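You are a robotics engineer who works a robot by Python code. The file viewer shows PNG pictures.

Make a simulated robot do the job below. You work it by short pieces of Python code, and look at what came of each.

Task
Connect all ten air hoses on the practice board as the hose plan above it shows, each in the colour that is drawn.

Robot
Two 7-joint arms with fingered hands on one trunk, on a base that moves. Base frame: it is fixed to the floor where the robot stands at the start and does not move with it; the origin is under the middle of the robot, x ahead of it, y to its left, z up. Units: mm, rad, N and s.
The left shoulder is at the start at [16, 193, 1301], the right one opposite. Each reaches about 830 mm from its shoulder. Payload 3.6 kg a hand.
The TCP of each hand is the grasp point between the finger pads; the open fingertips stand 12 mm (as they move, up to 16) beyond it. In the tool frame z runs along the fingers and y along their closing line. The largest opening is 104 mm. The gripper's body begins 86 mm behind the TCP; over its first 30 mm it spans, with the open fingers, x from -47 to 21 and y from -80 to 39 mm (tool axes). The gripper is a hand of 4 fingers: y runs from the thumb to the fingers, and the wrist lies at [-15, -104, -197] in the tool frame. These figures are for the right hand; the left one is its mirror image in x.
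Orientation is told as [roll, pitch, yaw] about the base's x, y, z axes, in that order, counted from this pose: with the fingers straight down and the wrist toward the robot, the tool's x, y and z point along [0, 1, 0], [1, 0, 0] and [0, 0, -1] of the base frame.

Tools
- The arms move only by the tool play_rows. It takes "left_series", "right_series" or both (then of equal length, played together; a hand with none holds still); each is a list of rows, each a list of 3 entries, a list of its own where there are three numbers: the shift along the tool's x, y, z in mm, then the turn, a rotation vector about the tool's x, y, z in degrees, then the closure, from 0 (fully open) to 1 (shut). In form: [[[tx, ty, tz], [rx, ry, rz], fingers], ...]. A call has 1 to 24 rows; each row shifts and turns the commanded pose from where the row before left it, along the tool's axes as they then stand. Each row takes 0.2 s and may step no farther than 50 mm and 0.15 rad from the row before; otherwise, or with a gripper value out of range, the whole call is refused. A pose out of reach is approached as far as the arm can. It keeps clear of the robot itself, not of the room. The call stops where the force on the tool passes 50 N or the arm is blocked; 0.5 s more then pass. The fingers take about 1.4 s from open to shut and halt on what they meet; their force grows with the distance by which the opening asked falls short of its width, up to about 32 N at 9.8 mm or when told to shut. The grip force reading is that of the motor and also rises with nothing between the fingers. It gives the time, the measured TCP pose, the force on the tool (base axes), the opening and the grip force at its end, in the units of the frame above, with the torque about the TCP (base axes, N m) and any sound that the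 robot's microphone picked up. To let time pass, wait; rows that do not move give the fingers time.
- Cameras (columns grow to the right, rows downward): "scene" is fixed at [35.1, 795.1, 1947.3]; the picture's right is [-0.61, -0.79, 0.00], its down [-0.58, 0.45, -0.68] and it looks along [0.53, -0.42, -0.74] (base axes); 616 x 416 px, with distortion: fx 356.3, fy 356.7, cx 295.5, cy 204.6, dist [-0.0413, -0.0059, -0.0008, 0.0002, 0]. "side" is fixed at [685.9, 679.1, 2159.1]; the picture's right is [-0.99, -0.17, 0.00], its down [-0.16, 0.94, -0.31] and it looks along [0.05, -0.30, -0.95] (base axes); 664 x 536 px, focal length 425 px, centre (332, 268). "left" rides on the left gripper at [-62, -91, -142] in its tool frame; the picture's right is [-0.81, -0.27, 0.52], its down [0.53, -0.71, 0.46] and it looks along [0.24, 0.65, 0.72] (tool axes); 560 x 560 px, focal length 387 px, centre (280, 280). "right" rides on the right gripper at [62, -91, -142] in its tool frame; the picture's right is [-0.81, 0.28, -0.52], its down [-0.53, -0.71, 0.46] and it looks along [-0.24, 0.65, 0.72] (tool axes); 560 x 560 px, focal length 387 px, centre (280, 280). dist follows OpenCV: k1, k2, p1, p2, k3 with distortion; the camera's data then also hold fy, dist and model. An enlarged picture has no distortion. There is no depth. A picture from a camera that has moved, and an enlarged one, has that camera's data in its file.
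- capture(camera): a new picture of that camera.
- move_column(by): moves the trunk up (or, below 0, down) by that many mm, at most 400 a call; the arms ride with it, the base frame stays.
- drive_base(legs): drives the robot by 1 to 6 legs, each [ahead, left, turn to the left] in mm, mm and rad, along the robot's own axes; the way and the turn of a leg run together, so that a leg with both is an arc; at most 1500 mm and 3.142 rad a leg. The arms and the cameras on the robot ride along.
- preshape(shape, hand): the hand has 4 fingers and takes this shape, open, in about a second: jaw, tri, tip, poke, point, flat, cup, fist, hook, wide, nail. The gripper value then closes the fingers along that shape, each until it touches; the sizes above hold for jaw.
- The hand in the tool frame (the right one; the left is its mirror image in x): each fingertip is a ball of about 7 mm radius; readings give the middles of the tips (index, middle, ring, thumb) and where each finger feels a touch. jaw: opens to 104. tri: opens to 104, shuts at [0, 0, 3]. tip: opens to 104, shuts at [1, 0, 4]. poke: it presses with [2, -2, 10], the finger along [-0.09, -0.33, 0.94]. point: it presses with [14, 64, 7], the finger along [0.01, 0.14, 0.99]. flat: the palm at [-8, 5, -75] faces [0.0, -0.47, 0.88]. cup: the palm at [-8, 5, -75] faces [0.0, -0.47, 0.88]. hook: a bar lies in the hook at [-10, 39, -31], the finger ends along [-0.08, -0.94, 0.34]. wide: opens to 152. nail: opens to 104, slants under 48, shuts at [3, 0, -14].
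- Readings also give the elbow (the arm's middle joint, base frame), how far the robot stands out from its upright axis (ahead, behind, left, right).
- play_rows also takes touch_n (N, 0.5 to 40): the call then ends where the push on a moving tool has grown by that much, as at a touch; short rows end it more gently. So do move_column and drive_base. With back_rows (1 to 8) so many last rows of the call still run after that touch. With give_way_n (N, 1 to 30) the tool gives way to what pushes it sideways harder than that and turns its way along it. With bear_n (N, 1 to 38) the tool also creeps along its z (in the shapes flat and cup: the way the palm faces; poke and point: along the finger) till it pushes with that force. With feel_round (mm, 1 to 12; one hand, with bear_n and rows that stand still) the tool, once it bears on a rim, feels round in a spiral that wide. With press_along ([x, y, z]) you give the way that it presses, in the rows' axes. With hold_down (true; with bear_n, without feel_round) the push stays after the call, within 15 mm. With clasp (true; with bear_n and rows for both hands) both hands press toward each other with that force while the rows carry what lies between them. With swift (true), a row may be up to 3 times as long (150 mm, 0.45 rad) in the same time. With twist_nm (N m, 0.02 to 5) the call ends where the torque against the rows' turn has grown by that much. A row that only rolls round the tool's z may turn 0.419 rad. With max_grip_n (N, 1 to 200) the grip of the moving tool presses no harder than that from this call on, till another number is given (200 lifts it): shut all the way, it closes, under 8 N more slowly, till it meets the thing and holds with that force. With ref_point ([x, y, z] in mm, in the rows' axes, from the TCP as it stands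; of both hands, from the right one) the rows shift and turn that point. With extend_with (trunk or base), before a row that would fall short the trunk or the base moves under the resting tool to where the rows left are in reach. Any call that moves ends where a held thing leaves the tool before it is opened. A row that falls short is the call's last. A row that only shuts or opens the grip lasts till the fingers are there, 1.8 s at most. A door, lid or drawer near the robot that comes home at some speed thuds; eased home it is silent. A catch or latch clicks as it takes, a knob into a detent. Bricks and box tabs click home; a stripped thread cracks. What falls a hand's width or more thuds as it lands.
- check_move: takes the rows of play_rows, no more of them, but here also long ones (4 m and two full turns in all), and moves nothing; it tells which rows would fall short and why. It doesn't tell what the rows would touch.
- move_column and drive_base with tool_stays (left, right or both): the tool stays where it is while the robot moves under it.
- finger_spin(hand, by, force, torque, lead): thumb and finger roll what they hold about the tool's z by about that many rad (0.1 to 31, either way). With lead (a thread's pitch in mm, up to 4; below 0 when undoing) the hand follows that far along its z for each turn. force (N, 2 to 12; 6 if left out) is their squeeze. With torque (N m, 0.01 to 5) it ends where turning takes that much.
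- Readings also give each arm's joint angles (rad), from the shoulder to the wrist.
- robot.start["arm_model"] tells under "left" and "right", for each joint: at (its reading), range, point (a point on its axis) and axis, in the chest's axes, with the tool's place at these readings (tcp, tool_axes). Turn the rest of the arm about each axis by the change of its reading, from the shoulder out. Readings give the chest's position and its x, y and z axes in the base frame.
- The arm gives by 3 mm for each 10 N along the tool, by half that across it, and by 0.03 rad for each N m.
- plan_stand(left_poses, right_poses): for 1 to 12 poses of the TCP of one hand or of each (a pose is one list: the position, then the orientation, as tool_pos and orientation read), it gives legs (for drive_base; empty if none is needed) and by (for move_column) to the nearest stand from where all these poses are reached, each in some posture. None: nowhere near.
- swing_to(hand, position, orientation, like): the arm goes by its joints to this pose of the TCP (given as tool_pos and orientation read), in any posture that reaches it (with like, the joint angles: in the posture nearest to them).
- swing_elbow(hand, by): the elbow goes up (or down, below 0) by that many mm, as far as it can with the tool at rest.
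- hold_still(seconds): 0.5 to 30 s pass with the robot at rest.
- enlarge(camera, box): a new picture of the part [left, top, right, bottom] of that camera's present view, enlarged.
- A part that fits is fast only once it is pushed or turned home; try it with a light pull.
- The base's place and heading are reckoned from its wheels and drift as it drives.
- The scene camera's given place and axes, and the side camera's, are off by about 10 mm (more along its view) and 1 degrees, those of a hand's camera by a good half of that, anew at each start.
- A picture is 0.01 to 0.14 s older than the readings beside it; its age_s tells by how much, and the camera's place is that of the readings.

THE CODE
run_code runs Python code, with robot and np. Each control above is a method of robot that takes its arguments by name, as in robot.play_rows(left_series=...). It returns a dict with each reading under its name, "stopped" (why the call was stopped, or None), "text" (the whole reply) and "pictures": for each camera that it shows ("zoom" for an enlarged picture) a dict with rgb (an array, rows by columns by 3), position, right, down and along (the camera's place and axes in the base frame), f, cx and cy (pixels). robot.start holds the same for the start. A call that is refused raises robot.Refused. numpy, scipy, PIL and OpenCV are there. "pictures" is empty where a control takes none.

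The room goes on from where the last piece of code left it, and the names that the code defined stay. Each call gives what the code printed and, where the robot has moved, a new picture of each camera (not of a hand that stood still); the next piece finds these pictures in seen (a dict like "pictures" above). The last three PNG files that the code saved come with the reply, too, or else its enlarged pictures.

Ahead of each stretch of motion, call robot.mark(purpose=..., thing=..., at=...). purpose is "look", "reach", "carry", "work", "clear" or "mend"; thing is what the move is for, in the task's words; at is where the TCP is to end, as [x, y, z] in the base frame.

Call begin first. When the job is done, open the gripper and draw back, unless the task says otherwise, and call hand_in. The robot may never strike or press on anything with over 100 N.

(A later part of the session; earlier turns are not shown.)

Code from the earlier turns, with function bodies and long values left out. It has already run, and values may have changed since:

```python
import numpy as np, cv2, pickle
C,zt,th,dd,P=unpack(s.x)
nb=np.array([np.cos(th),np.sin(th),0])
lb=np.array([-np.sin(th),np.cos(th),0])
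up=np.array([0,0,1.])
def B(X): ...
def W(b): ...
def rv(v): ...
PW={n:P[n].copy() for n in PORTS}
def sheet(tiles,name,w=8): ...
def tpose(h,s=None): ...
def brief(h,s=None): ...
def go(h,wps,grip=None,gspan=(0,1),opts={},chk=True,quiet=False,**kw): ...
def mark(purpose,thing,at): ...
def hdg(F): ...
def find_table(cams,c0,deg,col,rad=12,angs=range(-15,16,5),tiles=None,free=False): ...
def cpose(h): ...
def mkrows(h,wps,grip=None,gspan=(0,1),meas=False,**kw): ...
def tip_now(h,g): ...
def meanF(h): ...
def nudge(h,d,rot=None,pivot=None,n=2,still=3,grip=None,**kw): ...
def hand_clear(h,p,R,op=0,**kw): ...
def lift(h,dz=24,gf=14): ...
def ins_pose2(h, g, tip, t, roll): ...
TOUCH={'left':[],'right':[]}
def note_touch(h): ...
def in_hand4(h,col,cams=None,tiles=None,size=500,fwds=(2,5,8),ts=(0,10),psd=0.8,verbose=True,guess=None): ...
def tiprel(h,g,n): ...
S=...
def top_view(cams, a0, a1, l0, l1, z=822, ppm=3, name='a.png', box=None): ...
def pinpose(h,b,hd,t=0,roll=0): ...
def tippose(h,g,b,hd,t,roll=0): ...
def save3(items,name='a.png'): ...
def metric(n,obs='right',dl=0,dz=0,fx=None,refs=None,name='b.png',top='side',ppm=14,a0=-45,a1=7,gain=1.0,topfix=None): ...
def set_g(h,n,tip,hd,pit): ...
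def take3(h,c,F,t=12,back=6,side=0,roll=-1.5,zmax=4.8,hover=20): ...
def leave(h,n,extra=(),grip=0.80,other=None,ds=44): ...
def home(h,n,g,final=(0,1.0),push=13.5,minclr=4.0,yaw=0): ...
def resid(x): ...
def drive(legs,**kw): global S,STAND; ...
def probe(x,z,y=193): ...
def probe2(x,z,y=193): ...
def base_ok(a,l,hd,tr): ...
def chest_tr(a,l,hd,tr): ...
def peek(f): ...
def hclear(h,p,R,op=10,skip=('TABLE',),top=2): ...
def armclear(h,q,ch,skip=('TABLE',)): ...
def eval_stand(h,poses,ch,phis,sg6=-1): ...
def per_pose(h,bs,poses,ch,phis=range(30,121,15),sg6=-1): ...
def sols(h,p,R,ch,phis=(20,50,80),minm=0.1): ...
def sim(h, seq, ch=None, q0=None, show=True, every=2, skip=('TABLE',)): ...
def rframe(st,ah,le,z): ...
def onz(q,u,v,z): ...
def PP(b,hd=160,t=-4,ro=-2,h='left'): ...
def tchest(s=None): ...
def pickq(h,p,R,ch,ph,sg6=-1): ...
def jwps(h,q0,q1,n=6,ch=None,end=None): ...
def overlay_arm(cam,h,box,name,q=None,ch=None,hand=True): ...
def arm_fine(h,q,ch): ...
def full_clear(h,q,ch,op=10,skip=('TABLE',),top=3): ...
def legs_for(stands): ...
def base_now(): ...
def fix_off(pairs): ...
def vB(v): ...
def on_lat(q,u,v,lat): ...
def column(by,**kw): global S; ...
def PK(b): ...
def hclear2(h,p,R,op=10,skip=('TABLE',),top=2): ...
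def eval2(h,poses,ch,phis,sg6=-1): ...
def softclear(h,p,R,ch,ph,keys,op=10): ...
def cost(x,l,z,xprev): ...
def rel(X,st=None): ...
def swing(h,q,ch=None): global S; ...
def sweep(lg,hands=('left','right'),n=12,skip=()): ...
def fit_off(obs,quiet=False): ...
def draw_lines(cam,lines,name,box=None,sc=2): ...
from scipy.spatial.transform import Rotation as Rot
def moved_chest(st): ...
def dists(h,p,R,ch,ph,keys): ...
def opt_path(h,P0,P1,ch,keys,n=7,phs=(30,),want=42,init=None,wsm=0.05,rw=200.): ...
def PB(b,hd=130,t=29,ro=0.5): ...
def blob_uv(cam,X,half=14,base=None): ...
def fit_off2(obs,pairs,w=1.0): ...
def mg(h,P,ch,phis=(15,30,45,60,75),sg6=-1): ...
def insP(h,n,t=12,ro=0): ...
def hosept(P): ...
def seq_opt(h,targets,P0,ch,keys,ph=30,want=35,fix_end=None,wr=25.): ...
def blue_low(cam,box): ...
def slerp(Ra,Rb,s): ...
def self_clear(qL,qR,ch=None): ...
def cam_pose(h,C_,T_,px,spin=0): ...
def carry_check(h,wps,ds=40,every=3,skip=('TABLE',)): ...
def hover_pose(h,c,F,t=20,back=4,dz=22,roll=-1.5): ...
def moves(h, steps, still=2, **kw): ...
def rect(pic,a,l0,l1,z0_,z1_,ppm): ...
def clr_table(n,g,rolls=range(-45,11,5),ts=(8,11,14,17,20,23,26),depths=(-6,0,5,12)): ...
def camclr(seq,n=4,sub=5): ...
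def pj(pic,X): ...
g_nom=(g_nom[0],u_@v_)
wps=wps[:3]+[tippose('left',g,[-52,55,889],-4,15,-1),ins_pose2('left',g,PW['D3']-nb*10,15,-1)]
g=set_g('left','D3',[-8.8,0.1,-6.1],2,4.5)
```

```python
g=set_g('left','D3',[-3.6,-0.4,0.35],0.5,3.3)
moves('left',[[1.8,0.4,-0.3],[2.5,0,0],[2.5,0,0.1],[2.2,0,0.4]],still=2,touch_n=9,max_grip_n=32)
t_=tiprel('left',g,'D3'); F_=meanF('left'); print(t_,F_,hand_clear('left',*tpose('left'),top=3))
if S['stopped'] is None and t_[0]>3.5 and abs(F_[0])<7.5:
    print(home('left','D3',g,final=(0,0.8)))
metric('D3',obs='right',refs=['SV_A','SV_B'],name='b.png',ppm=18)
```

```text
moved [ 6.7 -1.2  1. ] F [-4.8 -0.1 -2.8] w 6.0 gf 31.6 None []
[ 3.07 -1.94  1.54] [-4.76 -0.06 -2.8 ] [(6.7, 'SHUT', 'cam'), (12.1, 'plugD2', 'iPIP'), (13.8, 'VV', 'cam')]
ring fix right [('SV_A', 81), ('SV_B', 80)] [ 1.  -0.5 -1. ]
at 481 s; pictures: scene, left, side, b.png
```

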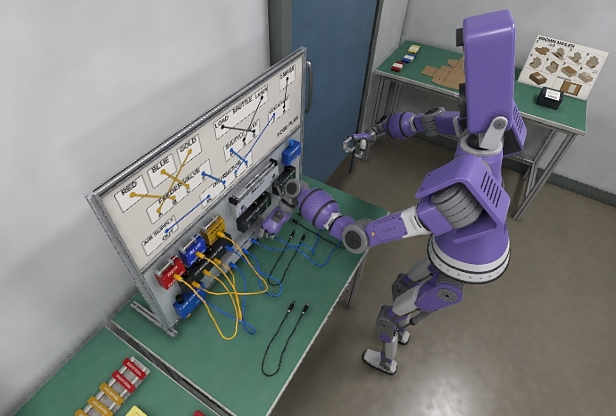

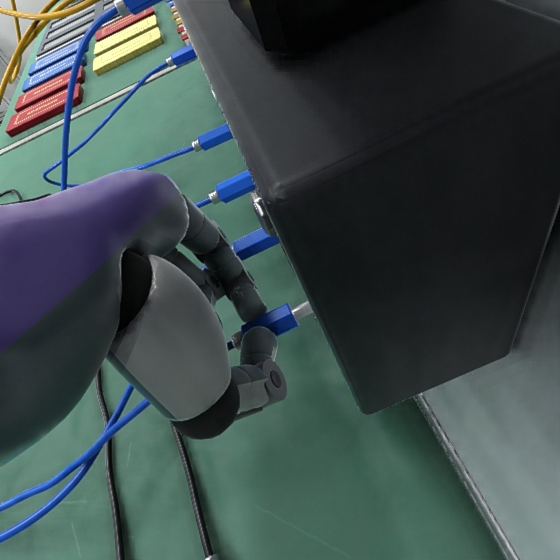

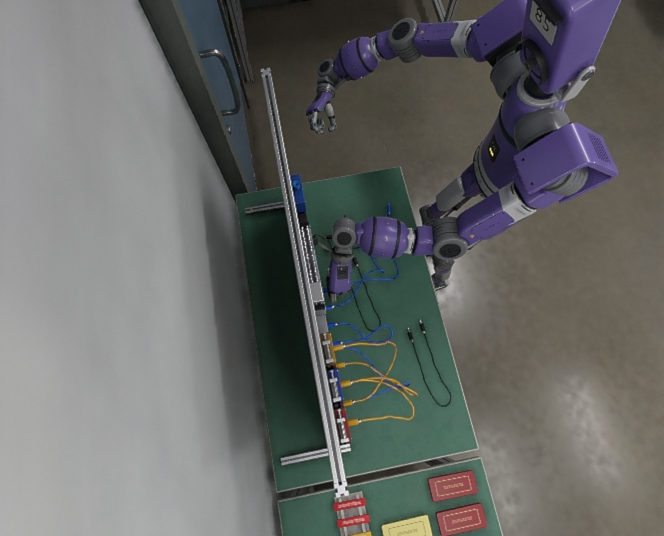

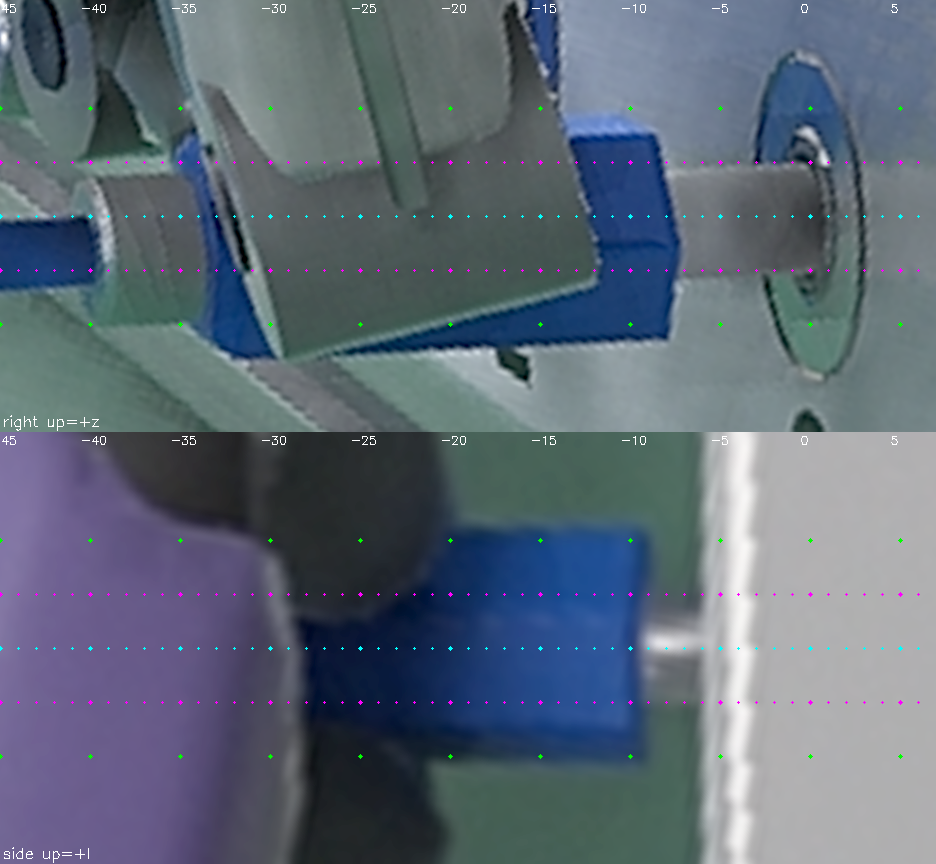

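```python
g=set_g('left','D3',[3.5,0,0],0,3)
print(home('left','D3',g,final=(0,0.3)))
metric('D3',obs='right',refs=['SV_A','SV_B'],name='b.png',ppm=18)
```

```text
lean -4.0 [(4.5, 'SHUT', 'cam'), (14.9, 'VV', 'cam')]
moved [ 9.7   0.95 -1.6 ] F [-20.83   0.63   0.07] gf 32.3 w 5.5 tips [-3.2, 11.6, -14.3] [1.5, -8.2, -16.0]  []
by pose [12.61  1.22  0.07] [(6.9, 'SHUT', 'cam'), (9.5, 'plugD2', 'iPIP'), (11.7, 'DIST', 'th')]
False
ring fix right [('SV_A', 82), ('SV_B', 81)] [ 2.22 -1.01 -3.14]
at 483 s; pictures: scene, left, side, b.png
```

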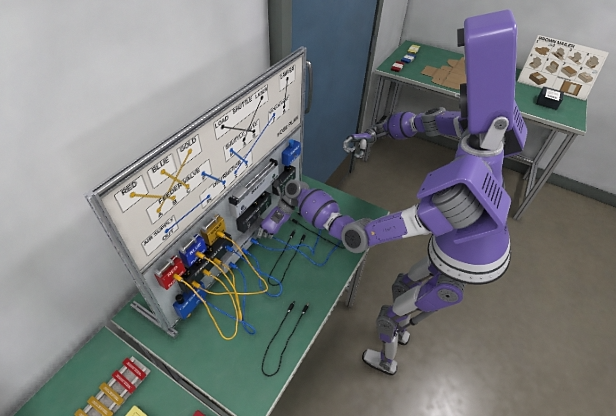

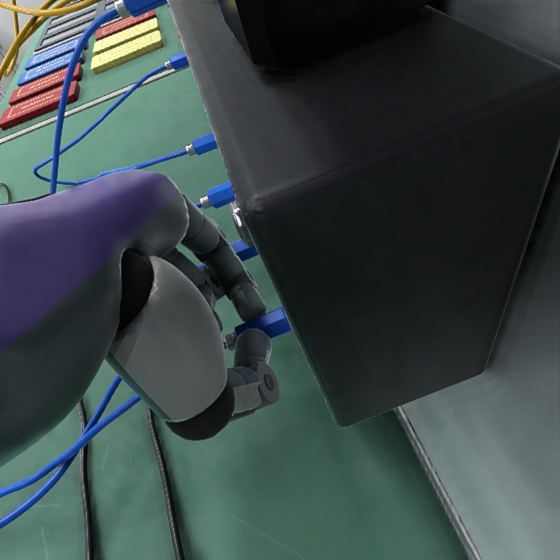

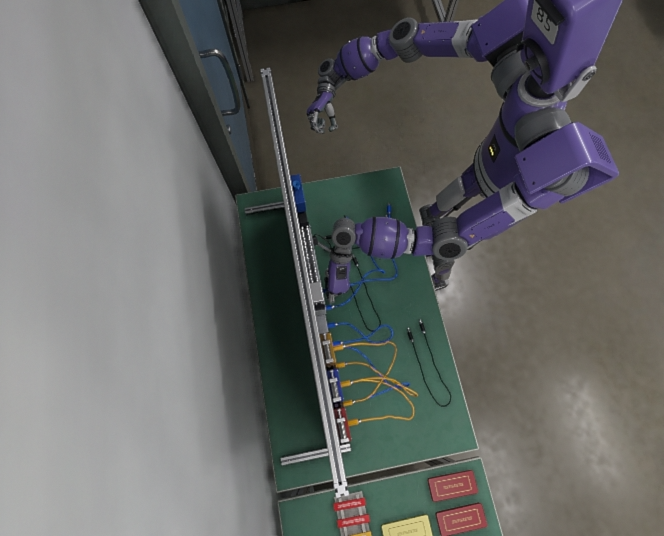

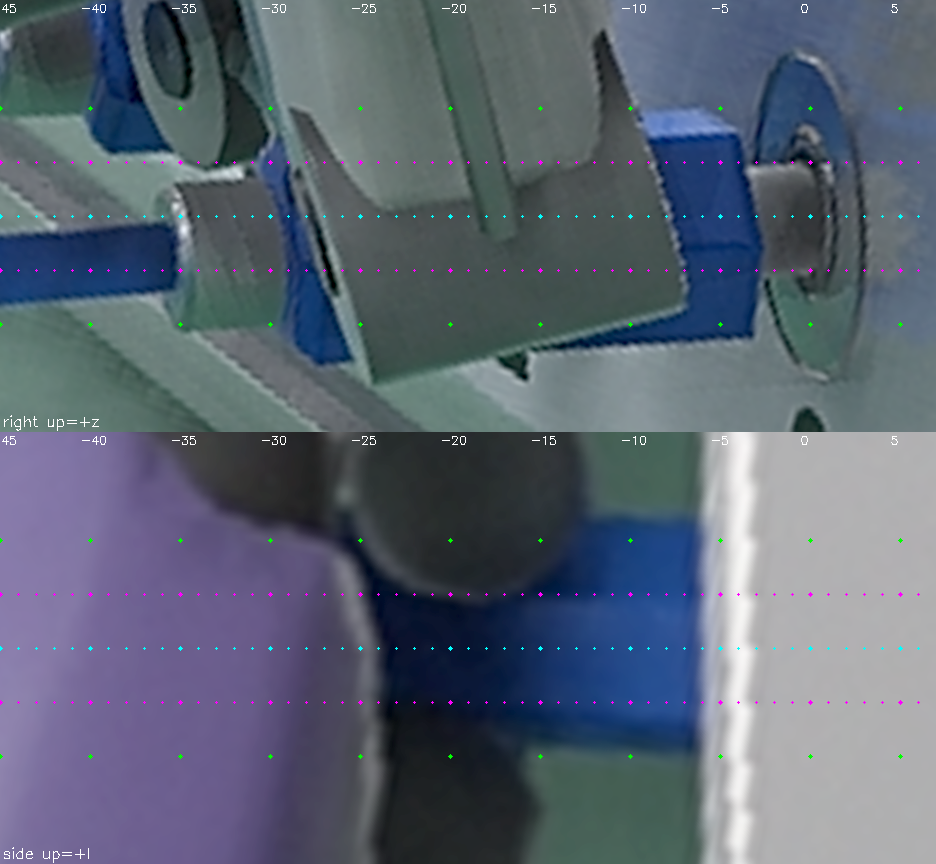

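```python
p,R=tpose('left')
for dt in (0,-1,-2,-3):
    R2=rv(lb*np.radians(dt))@R if False else Rot.from_rotvec(lb*np.radians(dt)).as_matrix()@R
    print(dt,hand_clear('left',p+nb*6+up*1.3-lb*1,R2,top=2))
pin=p+R@np.array([-3,0,-11.])
nudge('left',[5.5,-1.0,1.4],rot=[0,-1.5,0],pivot=pin,n=3,still=2,max_grip_n=32)
metric('D3',obs='right',refs=['SV_A','SV_B'],name='b.png',ppm=18)
```

```text
0 [(3.3, 'SHUT', 'cam'), (5.7, 'DIST', 'th')]
-1 [(4.1, 'SHUT', 'cam'), (6.0, 'DIST', 'th')]
-2 [(5.7, 'SHUT', 'cam'), (6.2, 'DIST', 'th')]
-3 [(6.5, 'DIST', 'th'), (7.7, 'SHUT', 'cam')]
moved [ 5.09 -0.15  0.6 ] F [-20.66   2.04  -0.24] gf 32.0 w 5.5 tips [-3.2, 11.6, -14.3] [1.5, -8.2, -16.0]  ['heard: snap']
ring fix right [('SV_A', 82), ('SV_B', 81)] [ 2.23 -1.03 -3.05]
at 484 s; pictures: scene, left, side, b.png
```

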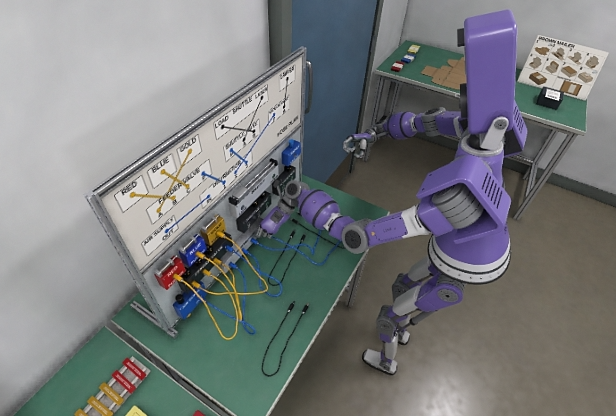

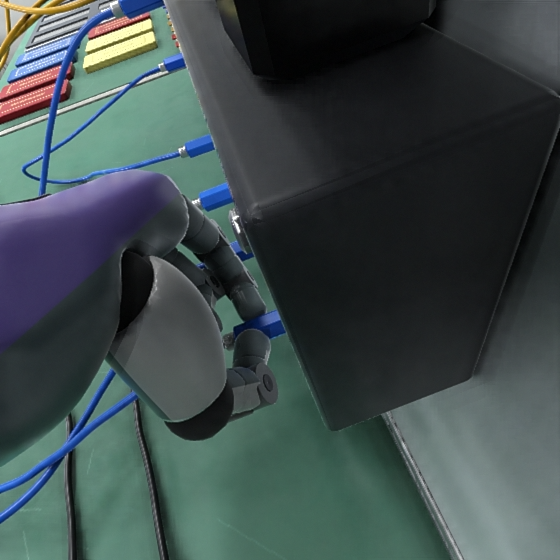

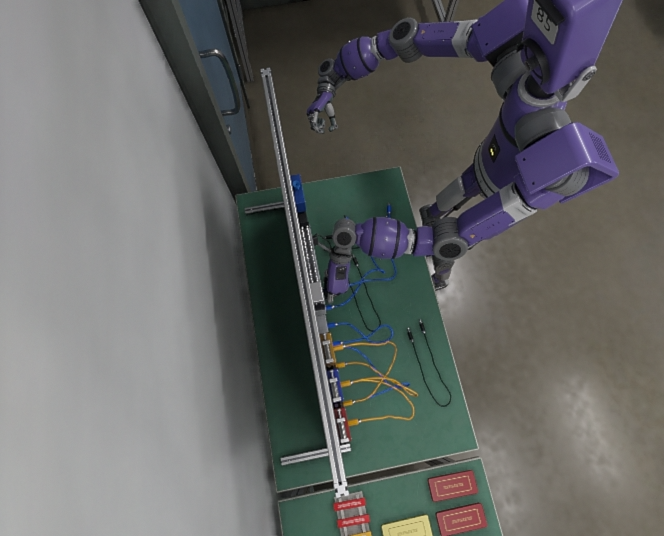

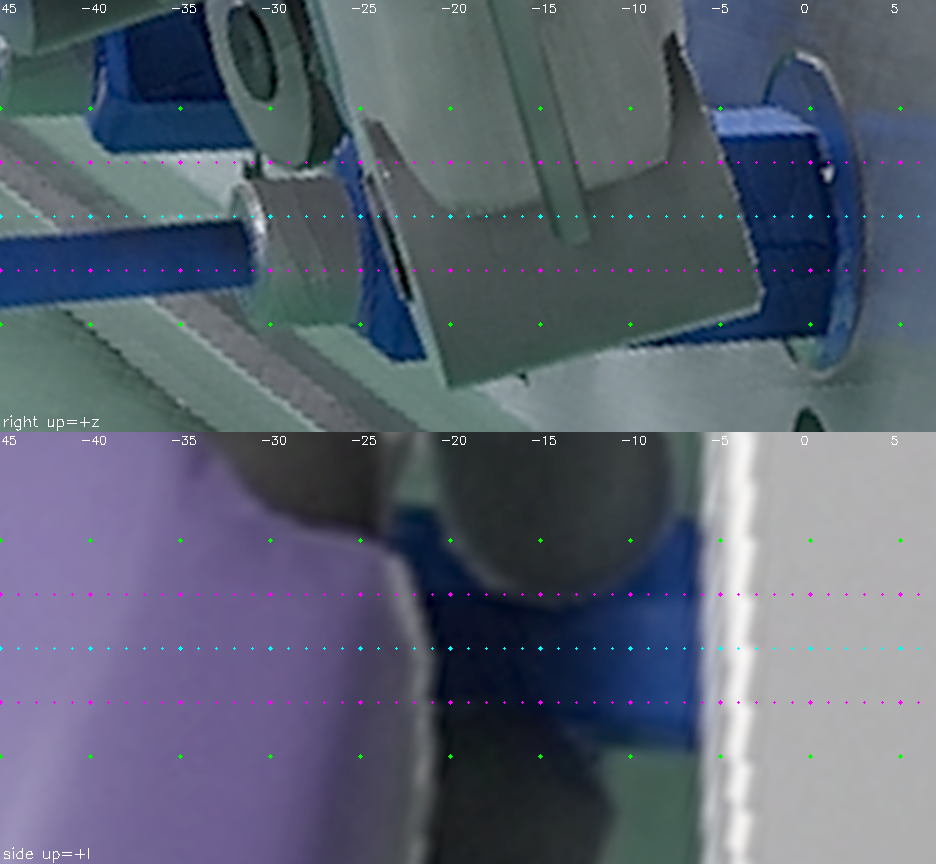

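```python
wp_leave=leave('left','D3')
tiles=[]
cS,FS=find_table(['side'],W([-291,-198,zt]),-102,'B',rad=8,angs=range(-9,10,3),tiles=tiles)
sheet(tiles,'a.png',4)
clr_table('SV_P',g_nom,rolls=[-30,-20,-10,0,10,15,20,25,30,35,40],ts=(5,11,17,23))
```

```text
moved [-0.51 -1.3   0.6 ] F [ 4.57  3.08 -3.52] gf 32.0 w 4.4 tips [-3.2, 12.1, -12.6] [-0.5, -7.8, -14.9]  []
plug [-287.08 -197.88  825.47] hdg -104.4 pitch 0.0 roll -0 score 0.84 inl 103/113
roll -30: |t5 -21.5 SHUT/cam |t11 -21.3 SHUT/cam |t17  -8.8 SHUT/cam |t23   6.6 SHUT/cam
roll -20: |t5 -22.9 SHUT/brk |t11 -22.5 SHUT/cam |t17  -8.9 SHUT/cam |t23   6.5 SHUT/cam
roll -10: |t5 -22.0 SHUT/cam |t11 -22.5 SHUT/cam |t17  -8.9 SHUT/cam |t23   6.5 SHUT/cam
roll   0: |t5 -15.0 PANEL/cam |t11 -11.8 SHUT/cam |t17  -8.9 SHUT/cam |t23   6.5 SHUT/cam
roll  10: |t5 -15.0 PANEL/cam |t11   0.5 PANEL/cam |t17   1.7 SHUT/cam |t23   8.8 SHUT/cam
roll  15: |t5 -15.0 PANEL/cam |t11   0.5 PANEL/cam |t17   6.9 SHUT/cam |t23  10.8 SV/th
roll  20: |t5 -15.0 PANEL/cam |t11   0.5 PANEL/cam |t17  10.7 SV/th |t23  10.8 SV/th
roll  25: |t5 -15.0 PANEL/cam |t11   0.5 PANEL/cam |t17  10.7 SV/th |t23  10.8 SV/th
roll  30: |t5 -15.0 PANEL/cam |t11   0.5 PANEL/cam |t17  10.7 SV/th |t23  10.8 SV/th
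roll  35: |t5 -15.0 PANEL/cam |t11   0.5 PANEL/cam |t17  10.7 SV/th |t23  10.8 SV/th
roll  40: |t5 -15.0 PANEL/cam |t11   0.5 PANEL/cam |t17  10.7 SV/th |t23  10.8 SV/th
at 486 s; pictures: scene, left, side, a.png
```

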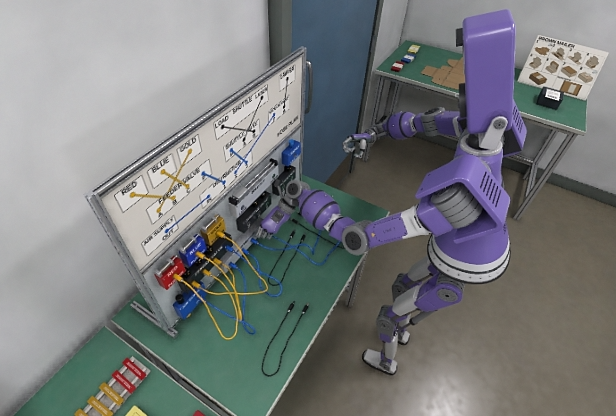

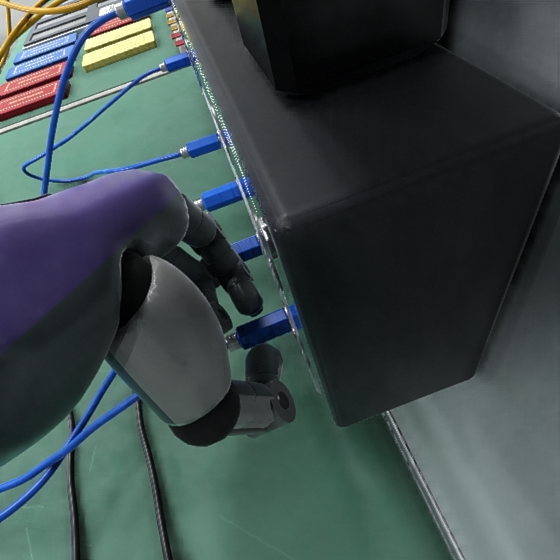

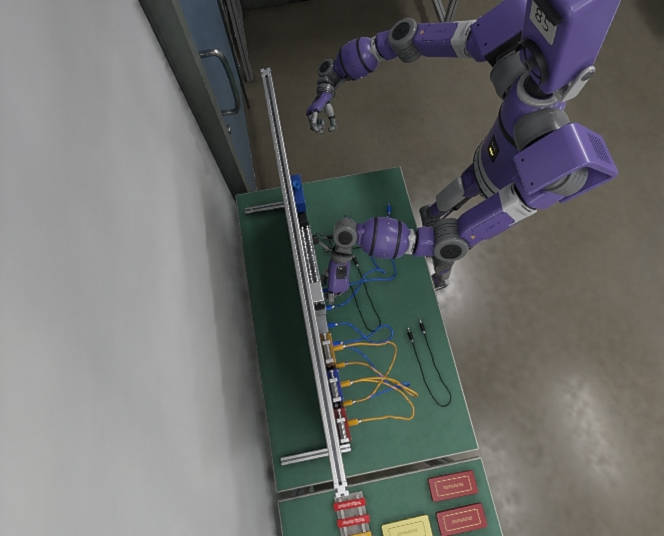

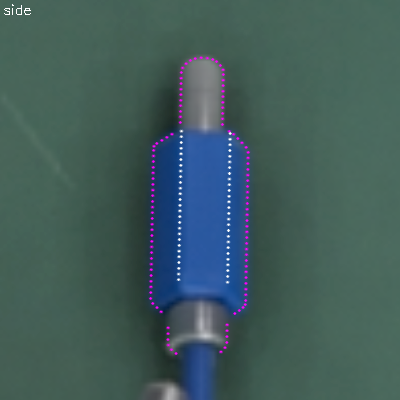

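```python
pc,Rc=cpose('left')
wps=[(pc-nb*20+up*1.5,Rc),wp_leave[1],pinpose('left',[-150,0,945],-25,16,-2),pinpose('left',[-245,-135,905],-80,14,-2),hover_pose('left',cS,FS,t=13,back=6.5)]
rows,seq=mkrows('left',wps,ds=40); print(camclr(seq,3))
_=carry_check('left',wps,every=3)
for ro in (15,20,25): print(ro, mg('left',ins_pose2('left',g_nom,PW['SV_P']+nb*12,15,ro),tchest()))
mark('reach','blue hose (DISTRIBUTOR 3 to SHUTTLE VALVE P), second plug',cS)
go('left',wps,grip=0.77,gspan=(0.2,1),ds=40)
tiles=[]
cL,FL=find_table(['left'],cS,hdg(FS),'B',rad=2,angs=range(-3,4,3),tiles=tiles)
print(B(cL).round(1),hdg(FL),(cL-cS).round(1))
sheet(tiles,'a.png',4)
top_view(['side'],-400,20,-330,330,z=823,ppm=1.4,name='c.png')
```

```text
[9.6, 12.4, 15.4, 18.5, 21.4, 26.2, 32.4, 39.5, 47.2, 54.9, 63.0, 71.1, 79.3, 87.4, 95.6]
   2 [-94.  34. 918.] [ 0.57  0.29 -0.47  1.71 -0.3  -1.76  1.77] e 0.0 [(68.3, 'plugD3', 'iDIP')] el [-442.   76. 1027.]
   5 [-166.  -25.  923.] [ 0.4   0.39 -0.6   2.06 -0.25 -1.76  1.59] e 0.0 [(129.4, 'plugD3', 'iPIP')] el [-493.  104. 1016.]
   8 [-205.  -80.  907.] [ 0.33  0.49 -0.73  2.17 -0.17 -1.57  1.45] e 0.0 [(160.7, 'VV', 'iPIP')] el [-517.  128. 1020.]
   11 [-243. -134.  889.] [ 0.33  0.55 -0.86  2.2  -0.09 -1.37  1.28] e 0.0 [(191.9, 'VV', 'iPIP')] el [-522.  144. 1027.]
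   14 [-281. -186.  841.] [ 0.36  0.57 -1.03  2.08 -0.   -1.09  1.07] e 0.0 [(231.1, 'GAUGE', 'iPIP')] el [-516.  148. 1030.]
   15 [-285. -192.  835.] [ 0.37  0.57 -1.05  2.06  0.01 -1.06  1.04] e 0.0 [(235.8, 'GAUGE', 'iPIP')] el [-514.  147. 1030.]
15 0.46
20 0.51
25 0.55
left t 490.3 tcp [-283.75 -192.47  835.  ] F(a,l,z) [0.26 0.11 0.8 ] w 23.9 gf 0.2 tips [-3.2, 19.2, -13.9] [-2.6, -20.3, -14.6] q [ 0.37  0.57 -1.05  2.06  0.01 -1.04  1.04] el [-513.  147. 1028.] stopped: None
   | left joints allow a turn about the tool's z of: [1.047, -1.047] | stops so far: 1
   rows 16 err [ 1.5  0.2 -0.2] [ 0.04 -0.5   0.07]
plug [-288.27 -198.99  825.47] hdg -104.4 pitch 0.0 roll 0 score 0.62 inl 76/132
[-288.3 -199.   825.5] -104.41648301462821 [-0.7 -1.4 -0. ]
at 490 s; pictures: scene, left, side, a.png, c.png
```

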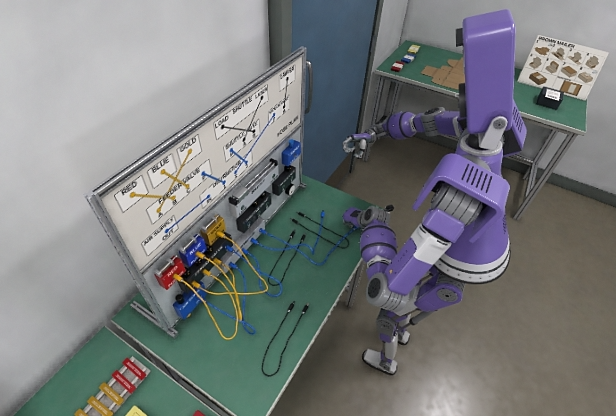

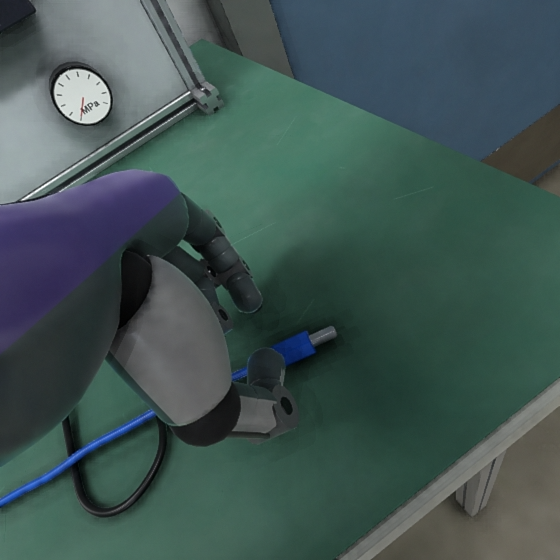

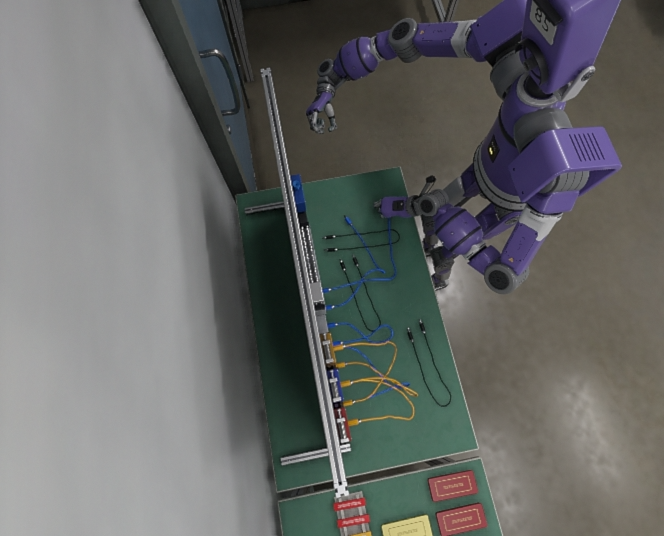

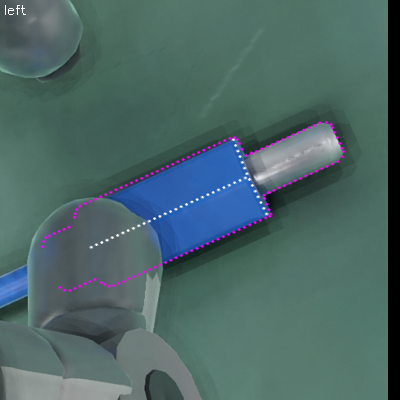

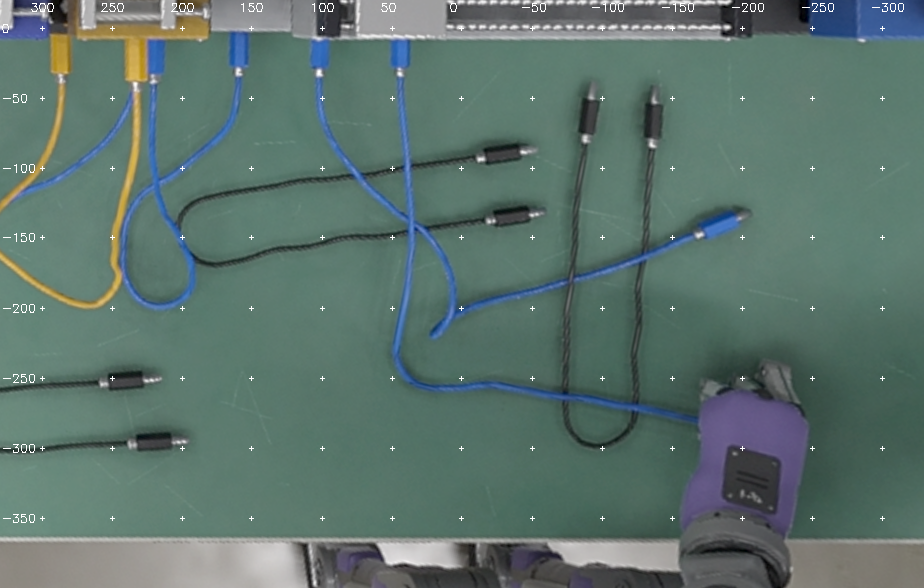

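```python
ok=take3('left',cL,FL,t=13,back=6.5,side=0,roll=-1.5,hover=14)
print(ok)
if ok is not False:
    mark('carry','blue hose plug to SHUTTLE VALVE P',PW['SV_P']-nb*20)
    lift('left',24,gf=28)
    TOUCH['left']=[];note_touch('left')
    tiles=[]; g=in_hand4('left','B',cams=['left'],tiles=tiles,ts=(5,10,15)); sheet(tiles,'a.png',3)
```

```text
low: pinch rel [-6.3 -0.4  4. ] [0.4, 0.0, 0.5] None
pressed: pinch rel [-6.4 -0.2  3.6] [-0.44  0.32  2.8 ] [None, None, None, [1.1, -23.0, -7.7]]
shut: pinch rel [-6.5  0.1  2.4] w 7.2 gf 5.1 [-4.8, 9.5, -13.6] [-3.3, -12.8, -15.5] [[-3.4, 5.0, -11.8], None, None, [-1.4, -8.4, -11.7]]
True
left t 495.2 tcp [-285.91 -192.49  834.8 ] F(a,l,z) [-0.52  0.31 -0.2 ] w 4.1 gf 12.9 tips [-7.4, 7.5, -12.9] [-1.9, -12.9, -14.8] q [ 0.37  0.57 -1.04  2.06  0.02 -1.06  1.03] el [-514.  147. 1029.] stopped: None
   | left_touch: [[-3.9, 2.4, -8.6], -, -, [-5.2, -7.9, -9.7]] | left joints allow a turn about the tool's z of: [1.047, -1.047] | stops so far: 1
in hand ['left'] seat [-3.3  -2.75 -9.15] c [-9.78 -2.89 -9.47] tip [-34.32  -7.56  -8.39] tilt 2.5 yaw -10.8 | tip world [-301.39 -221.06  850.59] hdg -115.5 pitch 10.2 score 147 inl 123/167
    runners-up [(147, -0.0), (146, -0.0), (146, -0.0), (146, -0.0), (146, 0.0)]
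at 495 s; pictures: scene, left, side, a.png
```

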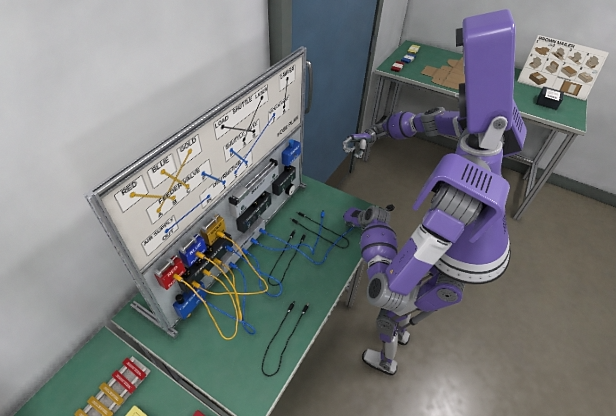

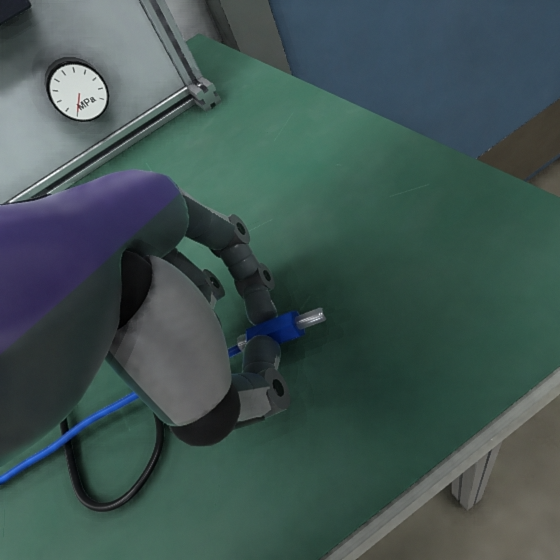

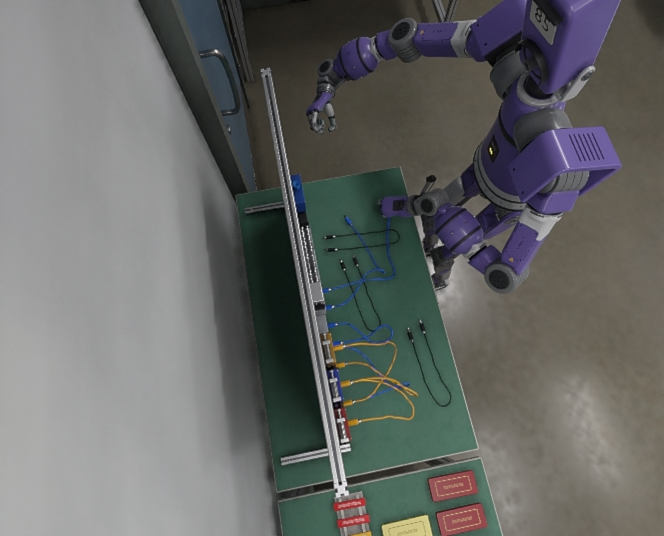

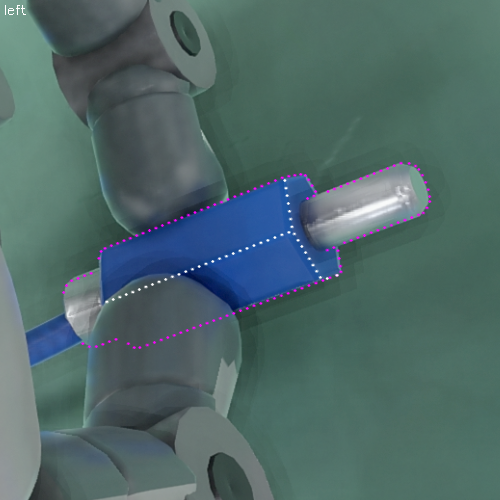

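```python
S=robot.hold_still(seconds=0.6)
brief('left',S)
print(S['left_fingertips'])
TOUCH['left']=[];note_touch('left')
tiles=[]; g=in_hand4('left','B',cams=['left'],tiles=tiles,ts=(0,5,10,15)); sheet(tiles,'a.png',3)
save3([('left',tip_now('left',g),90),('right',tip_now('left',g),70)],'b.png')
```

```text
left t 496.1 tcp [-285.82 -192.53  834.6 ] F(a,l,z) [-1.11 -0.1  -0.1 ] w 4.5 gf 12.6 tips [-3.8, 7.9, -12.5] [-3.4, -13.5, -14.7] q [ 0.37  0.57 -1.04  2.06  0.02 -1.06  1.03] el [-514.  147. 1029.] stopped: None
   | left_mean force: [-0.25, -0.14, -0.15] | left_touch: [[-2.4, 3.2, -9.9], -, -, [-2.1, -8.0, -9.3]] | right_mean force: [-0.09, -0.16, -0.02] | stops so far: 1
[[-3.8, 7.9, -12.5], [7.1, -1.7, -59.8], [24.5, -4.8, -66.0], [-3.4, -13.5, -14.7]]
in hand ['left'] seat [-3.3 -2.4 -9.6] c [-8.5  -1.95 -9.19] tip [-33.25  -2.09  -5.62] tilt 8.2 yaw -0.3 | tip world [-295.84 -222.07  847.57] hdg -104.8 pitch 4.9 score 160 inl 129/173
    runners-up [(160, -0.0), (160, -0.0), (160, -0.0), (160, -0.0), (159, 0.0)]
Traceback (most recent call last):
  File "code364", line 6, in <module>
    save3([('left',tip_now('left',g),90),('right',tip_now('left',g),70)],'b.png')
    ~~~~~^^^^^^^^^^^^^^^^^^^^^^^^^^^^^^^^^^^^^^^^^^^^^^^^^^^^^^^^^^^^^^^^^^^^^^^^
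  File "code163", line 4, in save3
    z_=zoom_at(cam,X,half); im=z_['rgb']
                               ~~^^^^^^^
TypeError: 'NoneType' object is not subscriptable
at 496 s; pictures: scene, side, a.png
```

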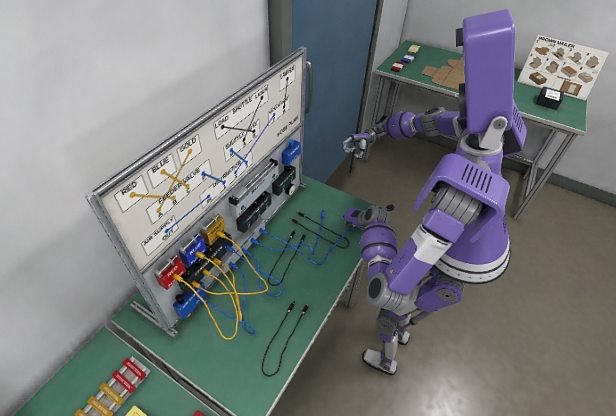

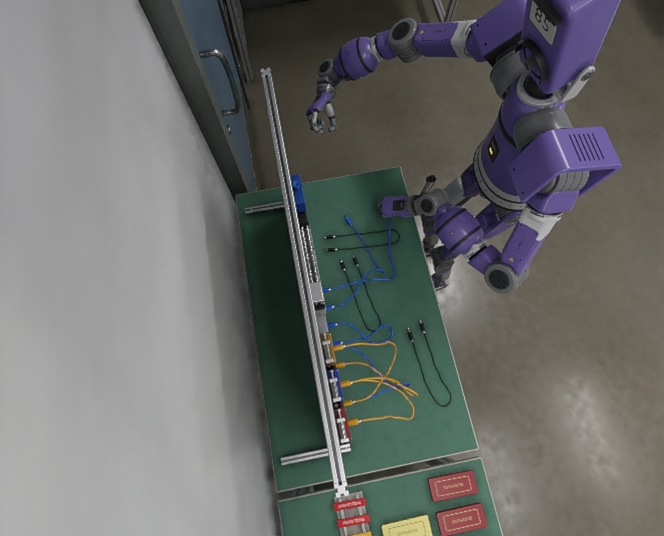

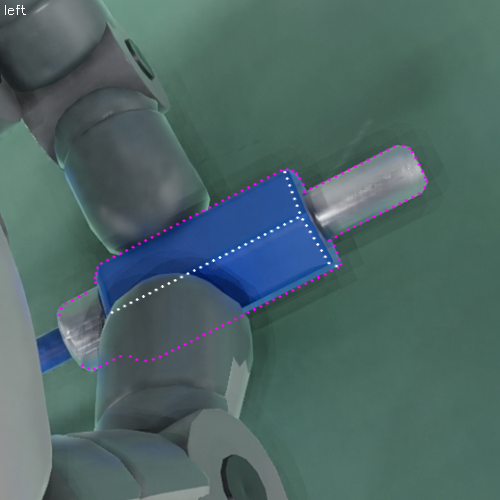

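```python
wps=[tippose('left',g,[-280,-205,900],-98,13,-1),tippose('left',g,[-215,-90,955],-65,14,2),tippose('left',g,[-135,50,988],-25,15,10),tippose('left',g,[-55,114,984],-3,15,20),ins_pose2('left',g,PW['SV_P']-nb*12,15,20)]
_=carry_check('left',wps,every=3)
mark('carry','blue hose plug to SHUTTLE VALVE P',wps[-1][0])
go('left',wps,ds=40)
metric('SV_P',obs='right',refs=['SV_A','SV_B'],name='b.png',ppm=18)
top_view(['side'],-400,20,-330,330,z=823,ppm=1.4,name='a.png')
```

```text
2 [-262. -147.  900.] [ 0.37  0.61 -0.9   2.26  0.05 -1.34  1.17] e 0.0 [(206.3, 'VV', 'iPIP')] el [-511.  159. 1038.]
   5 [-231.  -71.  936.] [ 0.36  0.65 -0.7   2.32  0.09 -1.57  1.36] e 0.0 [(179.0, 'VV', 'iPIP')] el [-511.  172. 1046.]
   8 [-197.   -3.  957.] [ 0.4   0.63 -0.5   2.26  0.17 -1.75  1.52] e 0.0 [(154.1, 'SV', 'iPIP')] el [-500.  172. 1049.]
   11 [-160.   62.  973.] [ 0.49  0.59 -0.34  2.09  0.21 -1.89  1.65] e 0.0 [(133.0, 'SV', 'iPIP')] el [-474.  164. 1053.]
   14 [-90. 108. 970.] [ 0.69  0.48 -0.23  1.69  0.23 -1.89  1.75] e 0.0 [(66.4, 'SHUT', 'cam')] el [-419.  137. 1067.]
   16 [-43. 117. 964.] [ 0.84  0.41 -0.26  1.42  0.18 -1.8   1.78] e 0.0 [(17.4, 'SHUT', 'cam')] el [-381.  119. 1087.]
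left t 500.0 tcp [-42.68 118.09 966.1 ] F(a,l,z) [ 0.2   0.78 -0.2 ] w 3.1 gf 12.4 tips [-3.8, 7.9, -12.5] [-3.3, -11.4, -14.2] q [ 0.85  0.42 -0.26  1.41  0.19 -1.8   1.77] el [-382.  119. 1089.] stopped: None
   | left_touch: [[-1.9, 3.2, -8.6], -, -, [-0.9, -6.6, -8.6]] | left joints allow a turn about the tool's z of: [1.745, -1.047] | stops so far: 1
   rows 17 err [-0.6  1.5  1.9] [-0.07  0.13 -0.37]
ring fix right [('SV_A', 82), ('SV_B', 82)] [ 1.41 -0.54 -3.35]
at 501 s; pictures: scene, left, side, b.png, a.png
```

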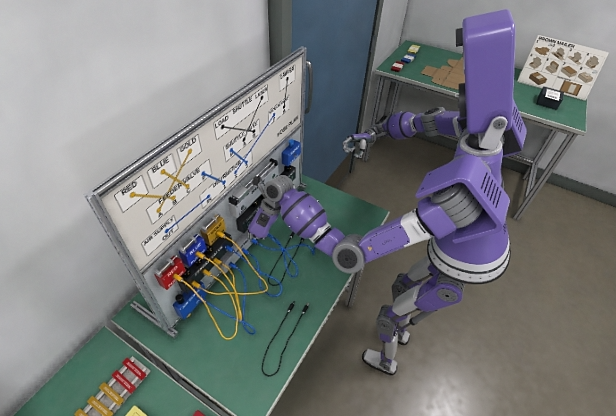

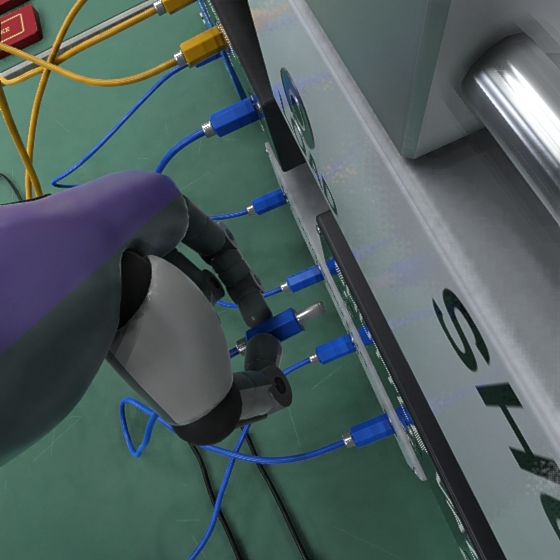

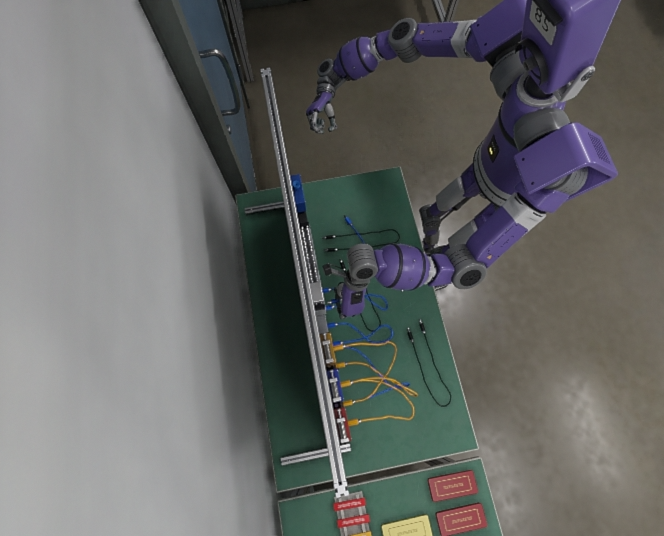

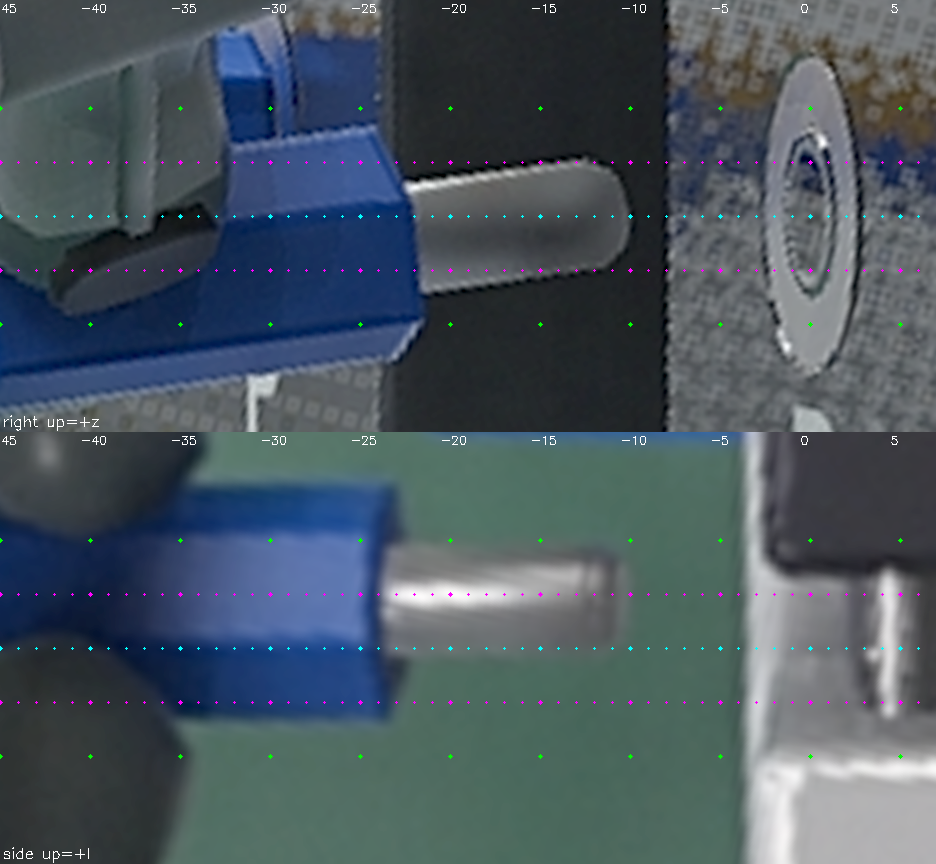

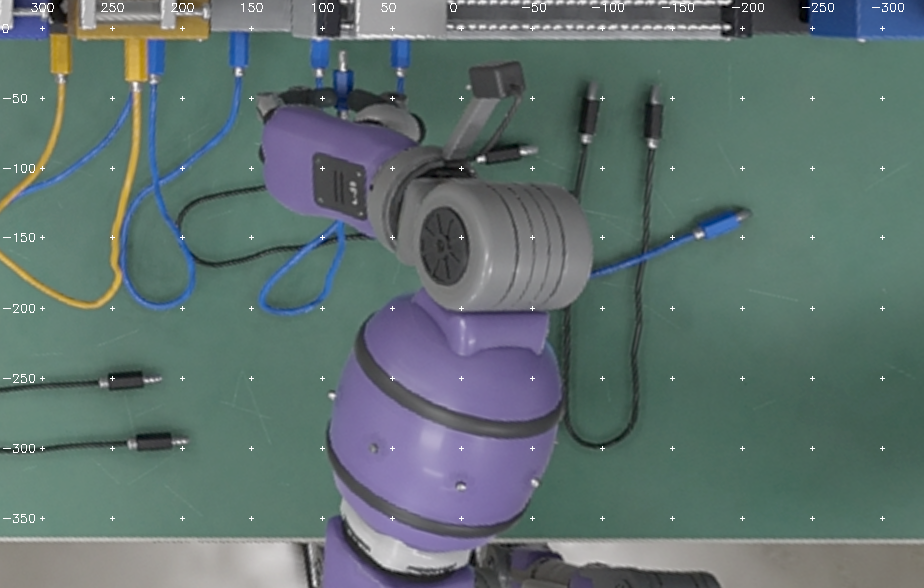

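```python
g=set_g('left','SV_P',[-10.5,1.95,0.3],-1.5,8)
mark('work','blue hose plug into SHUTTLE VALVE P',tpose('left')[0]+nb*23)
nudge('left',[8.5,-1.95,-0.4],rot=[0,3.5,0.5],pivot=tip_now('left',g),n=3,still=2,max_grip_n=32)
metric('SV_P',obs='right',refs=['SV_A','SV_B'],name='b.png',ppm=18)
print(hand_clear('left',*tpose('left'),top=3))
```

```text
moved [ 8.28 -2.15  0.1 ] F [ 0.18 -0.05 -0.64] gf 15.2 w 3.9 tips [-4.8, 7.8, -13.1] [-3.3, -12.8, -15.1]  []
ring fix right [('SV_A', 82), ('SV_B', 83)] [ 1.42 -0.62 -3.33]
[(9.3, 'SHUT', 'cam'), (15.9, 'PANEL', 'cam'), (25.6, 'SV', 'th')]
at 503 s; pictures: scene, left, side, b.png
```

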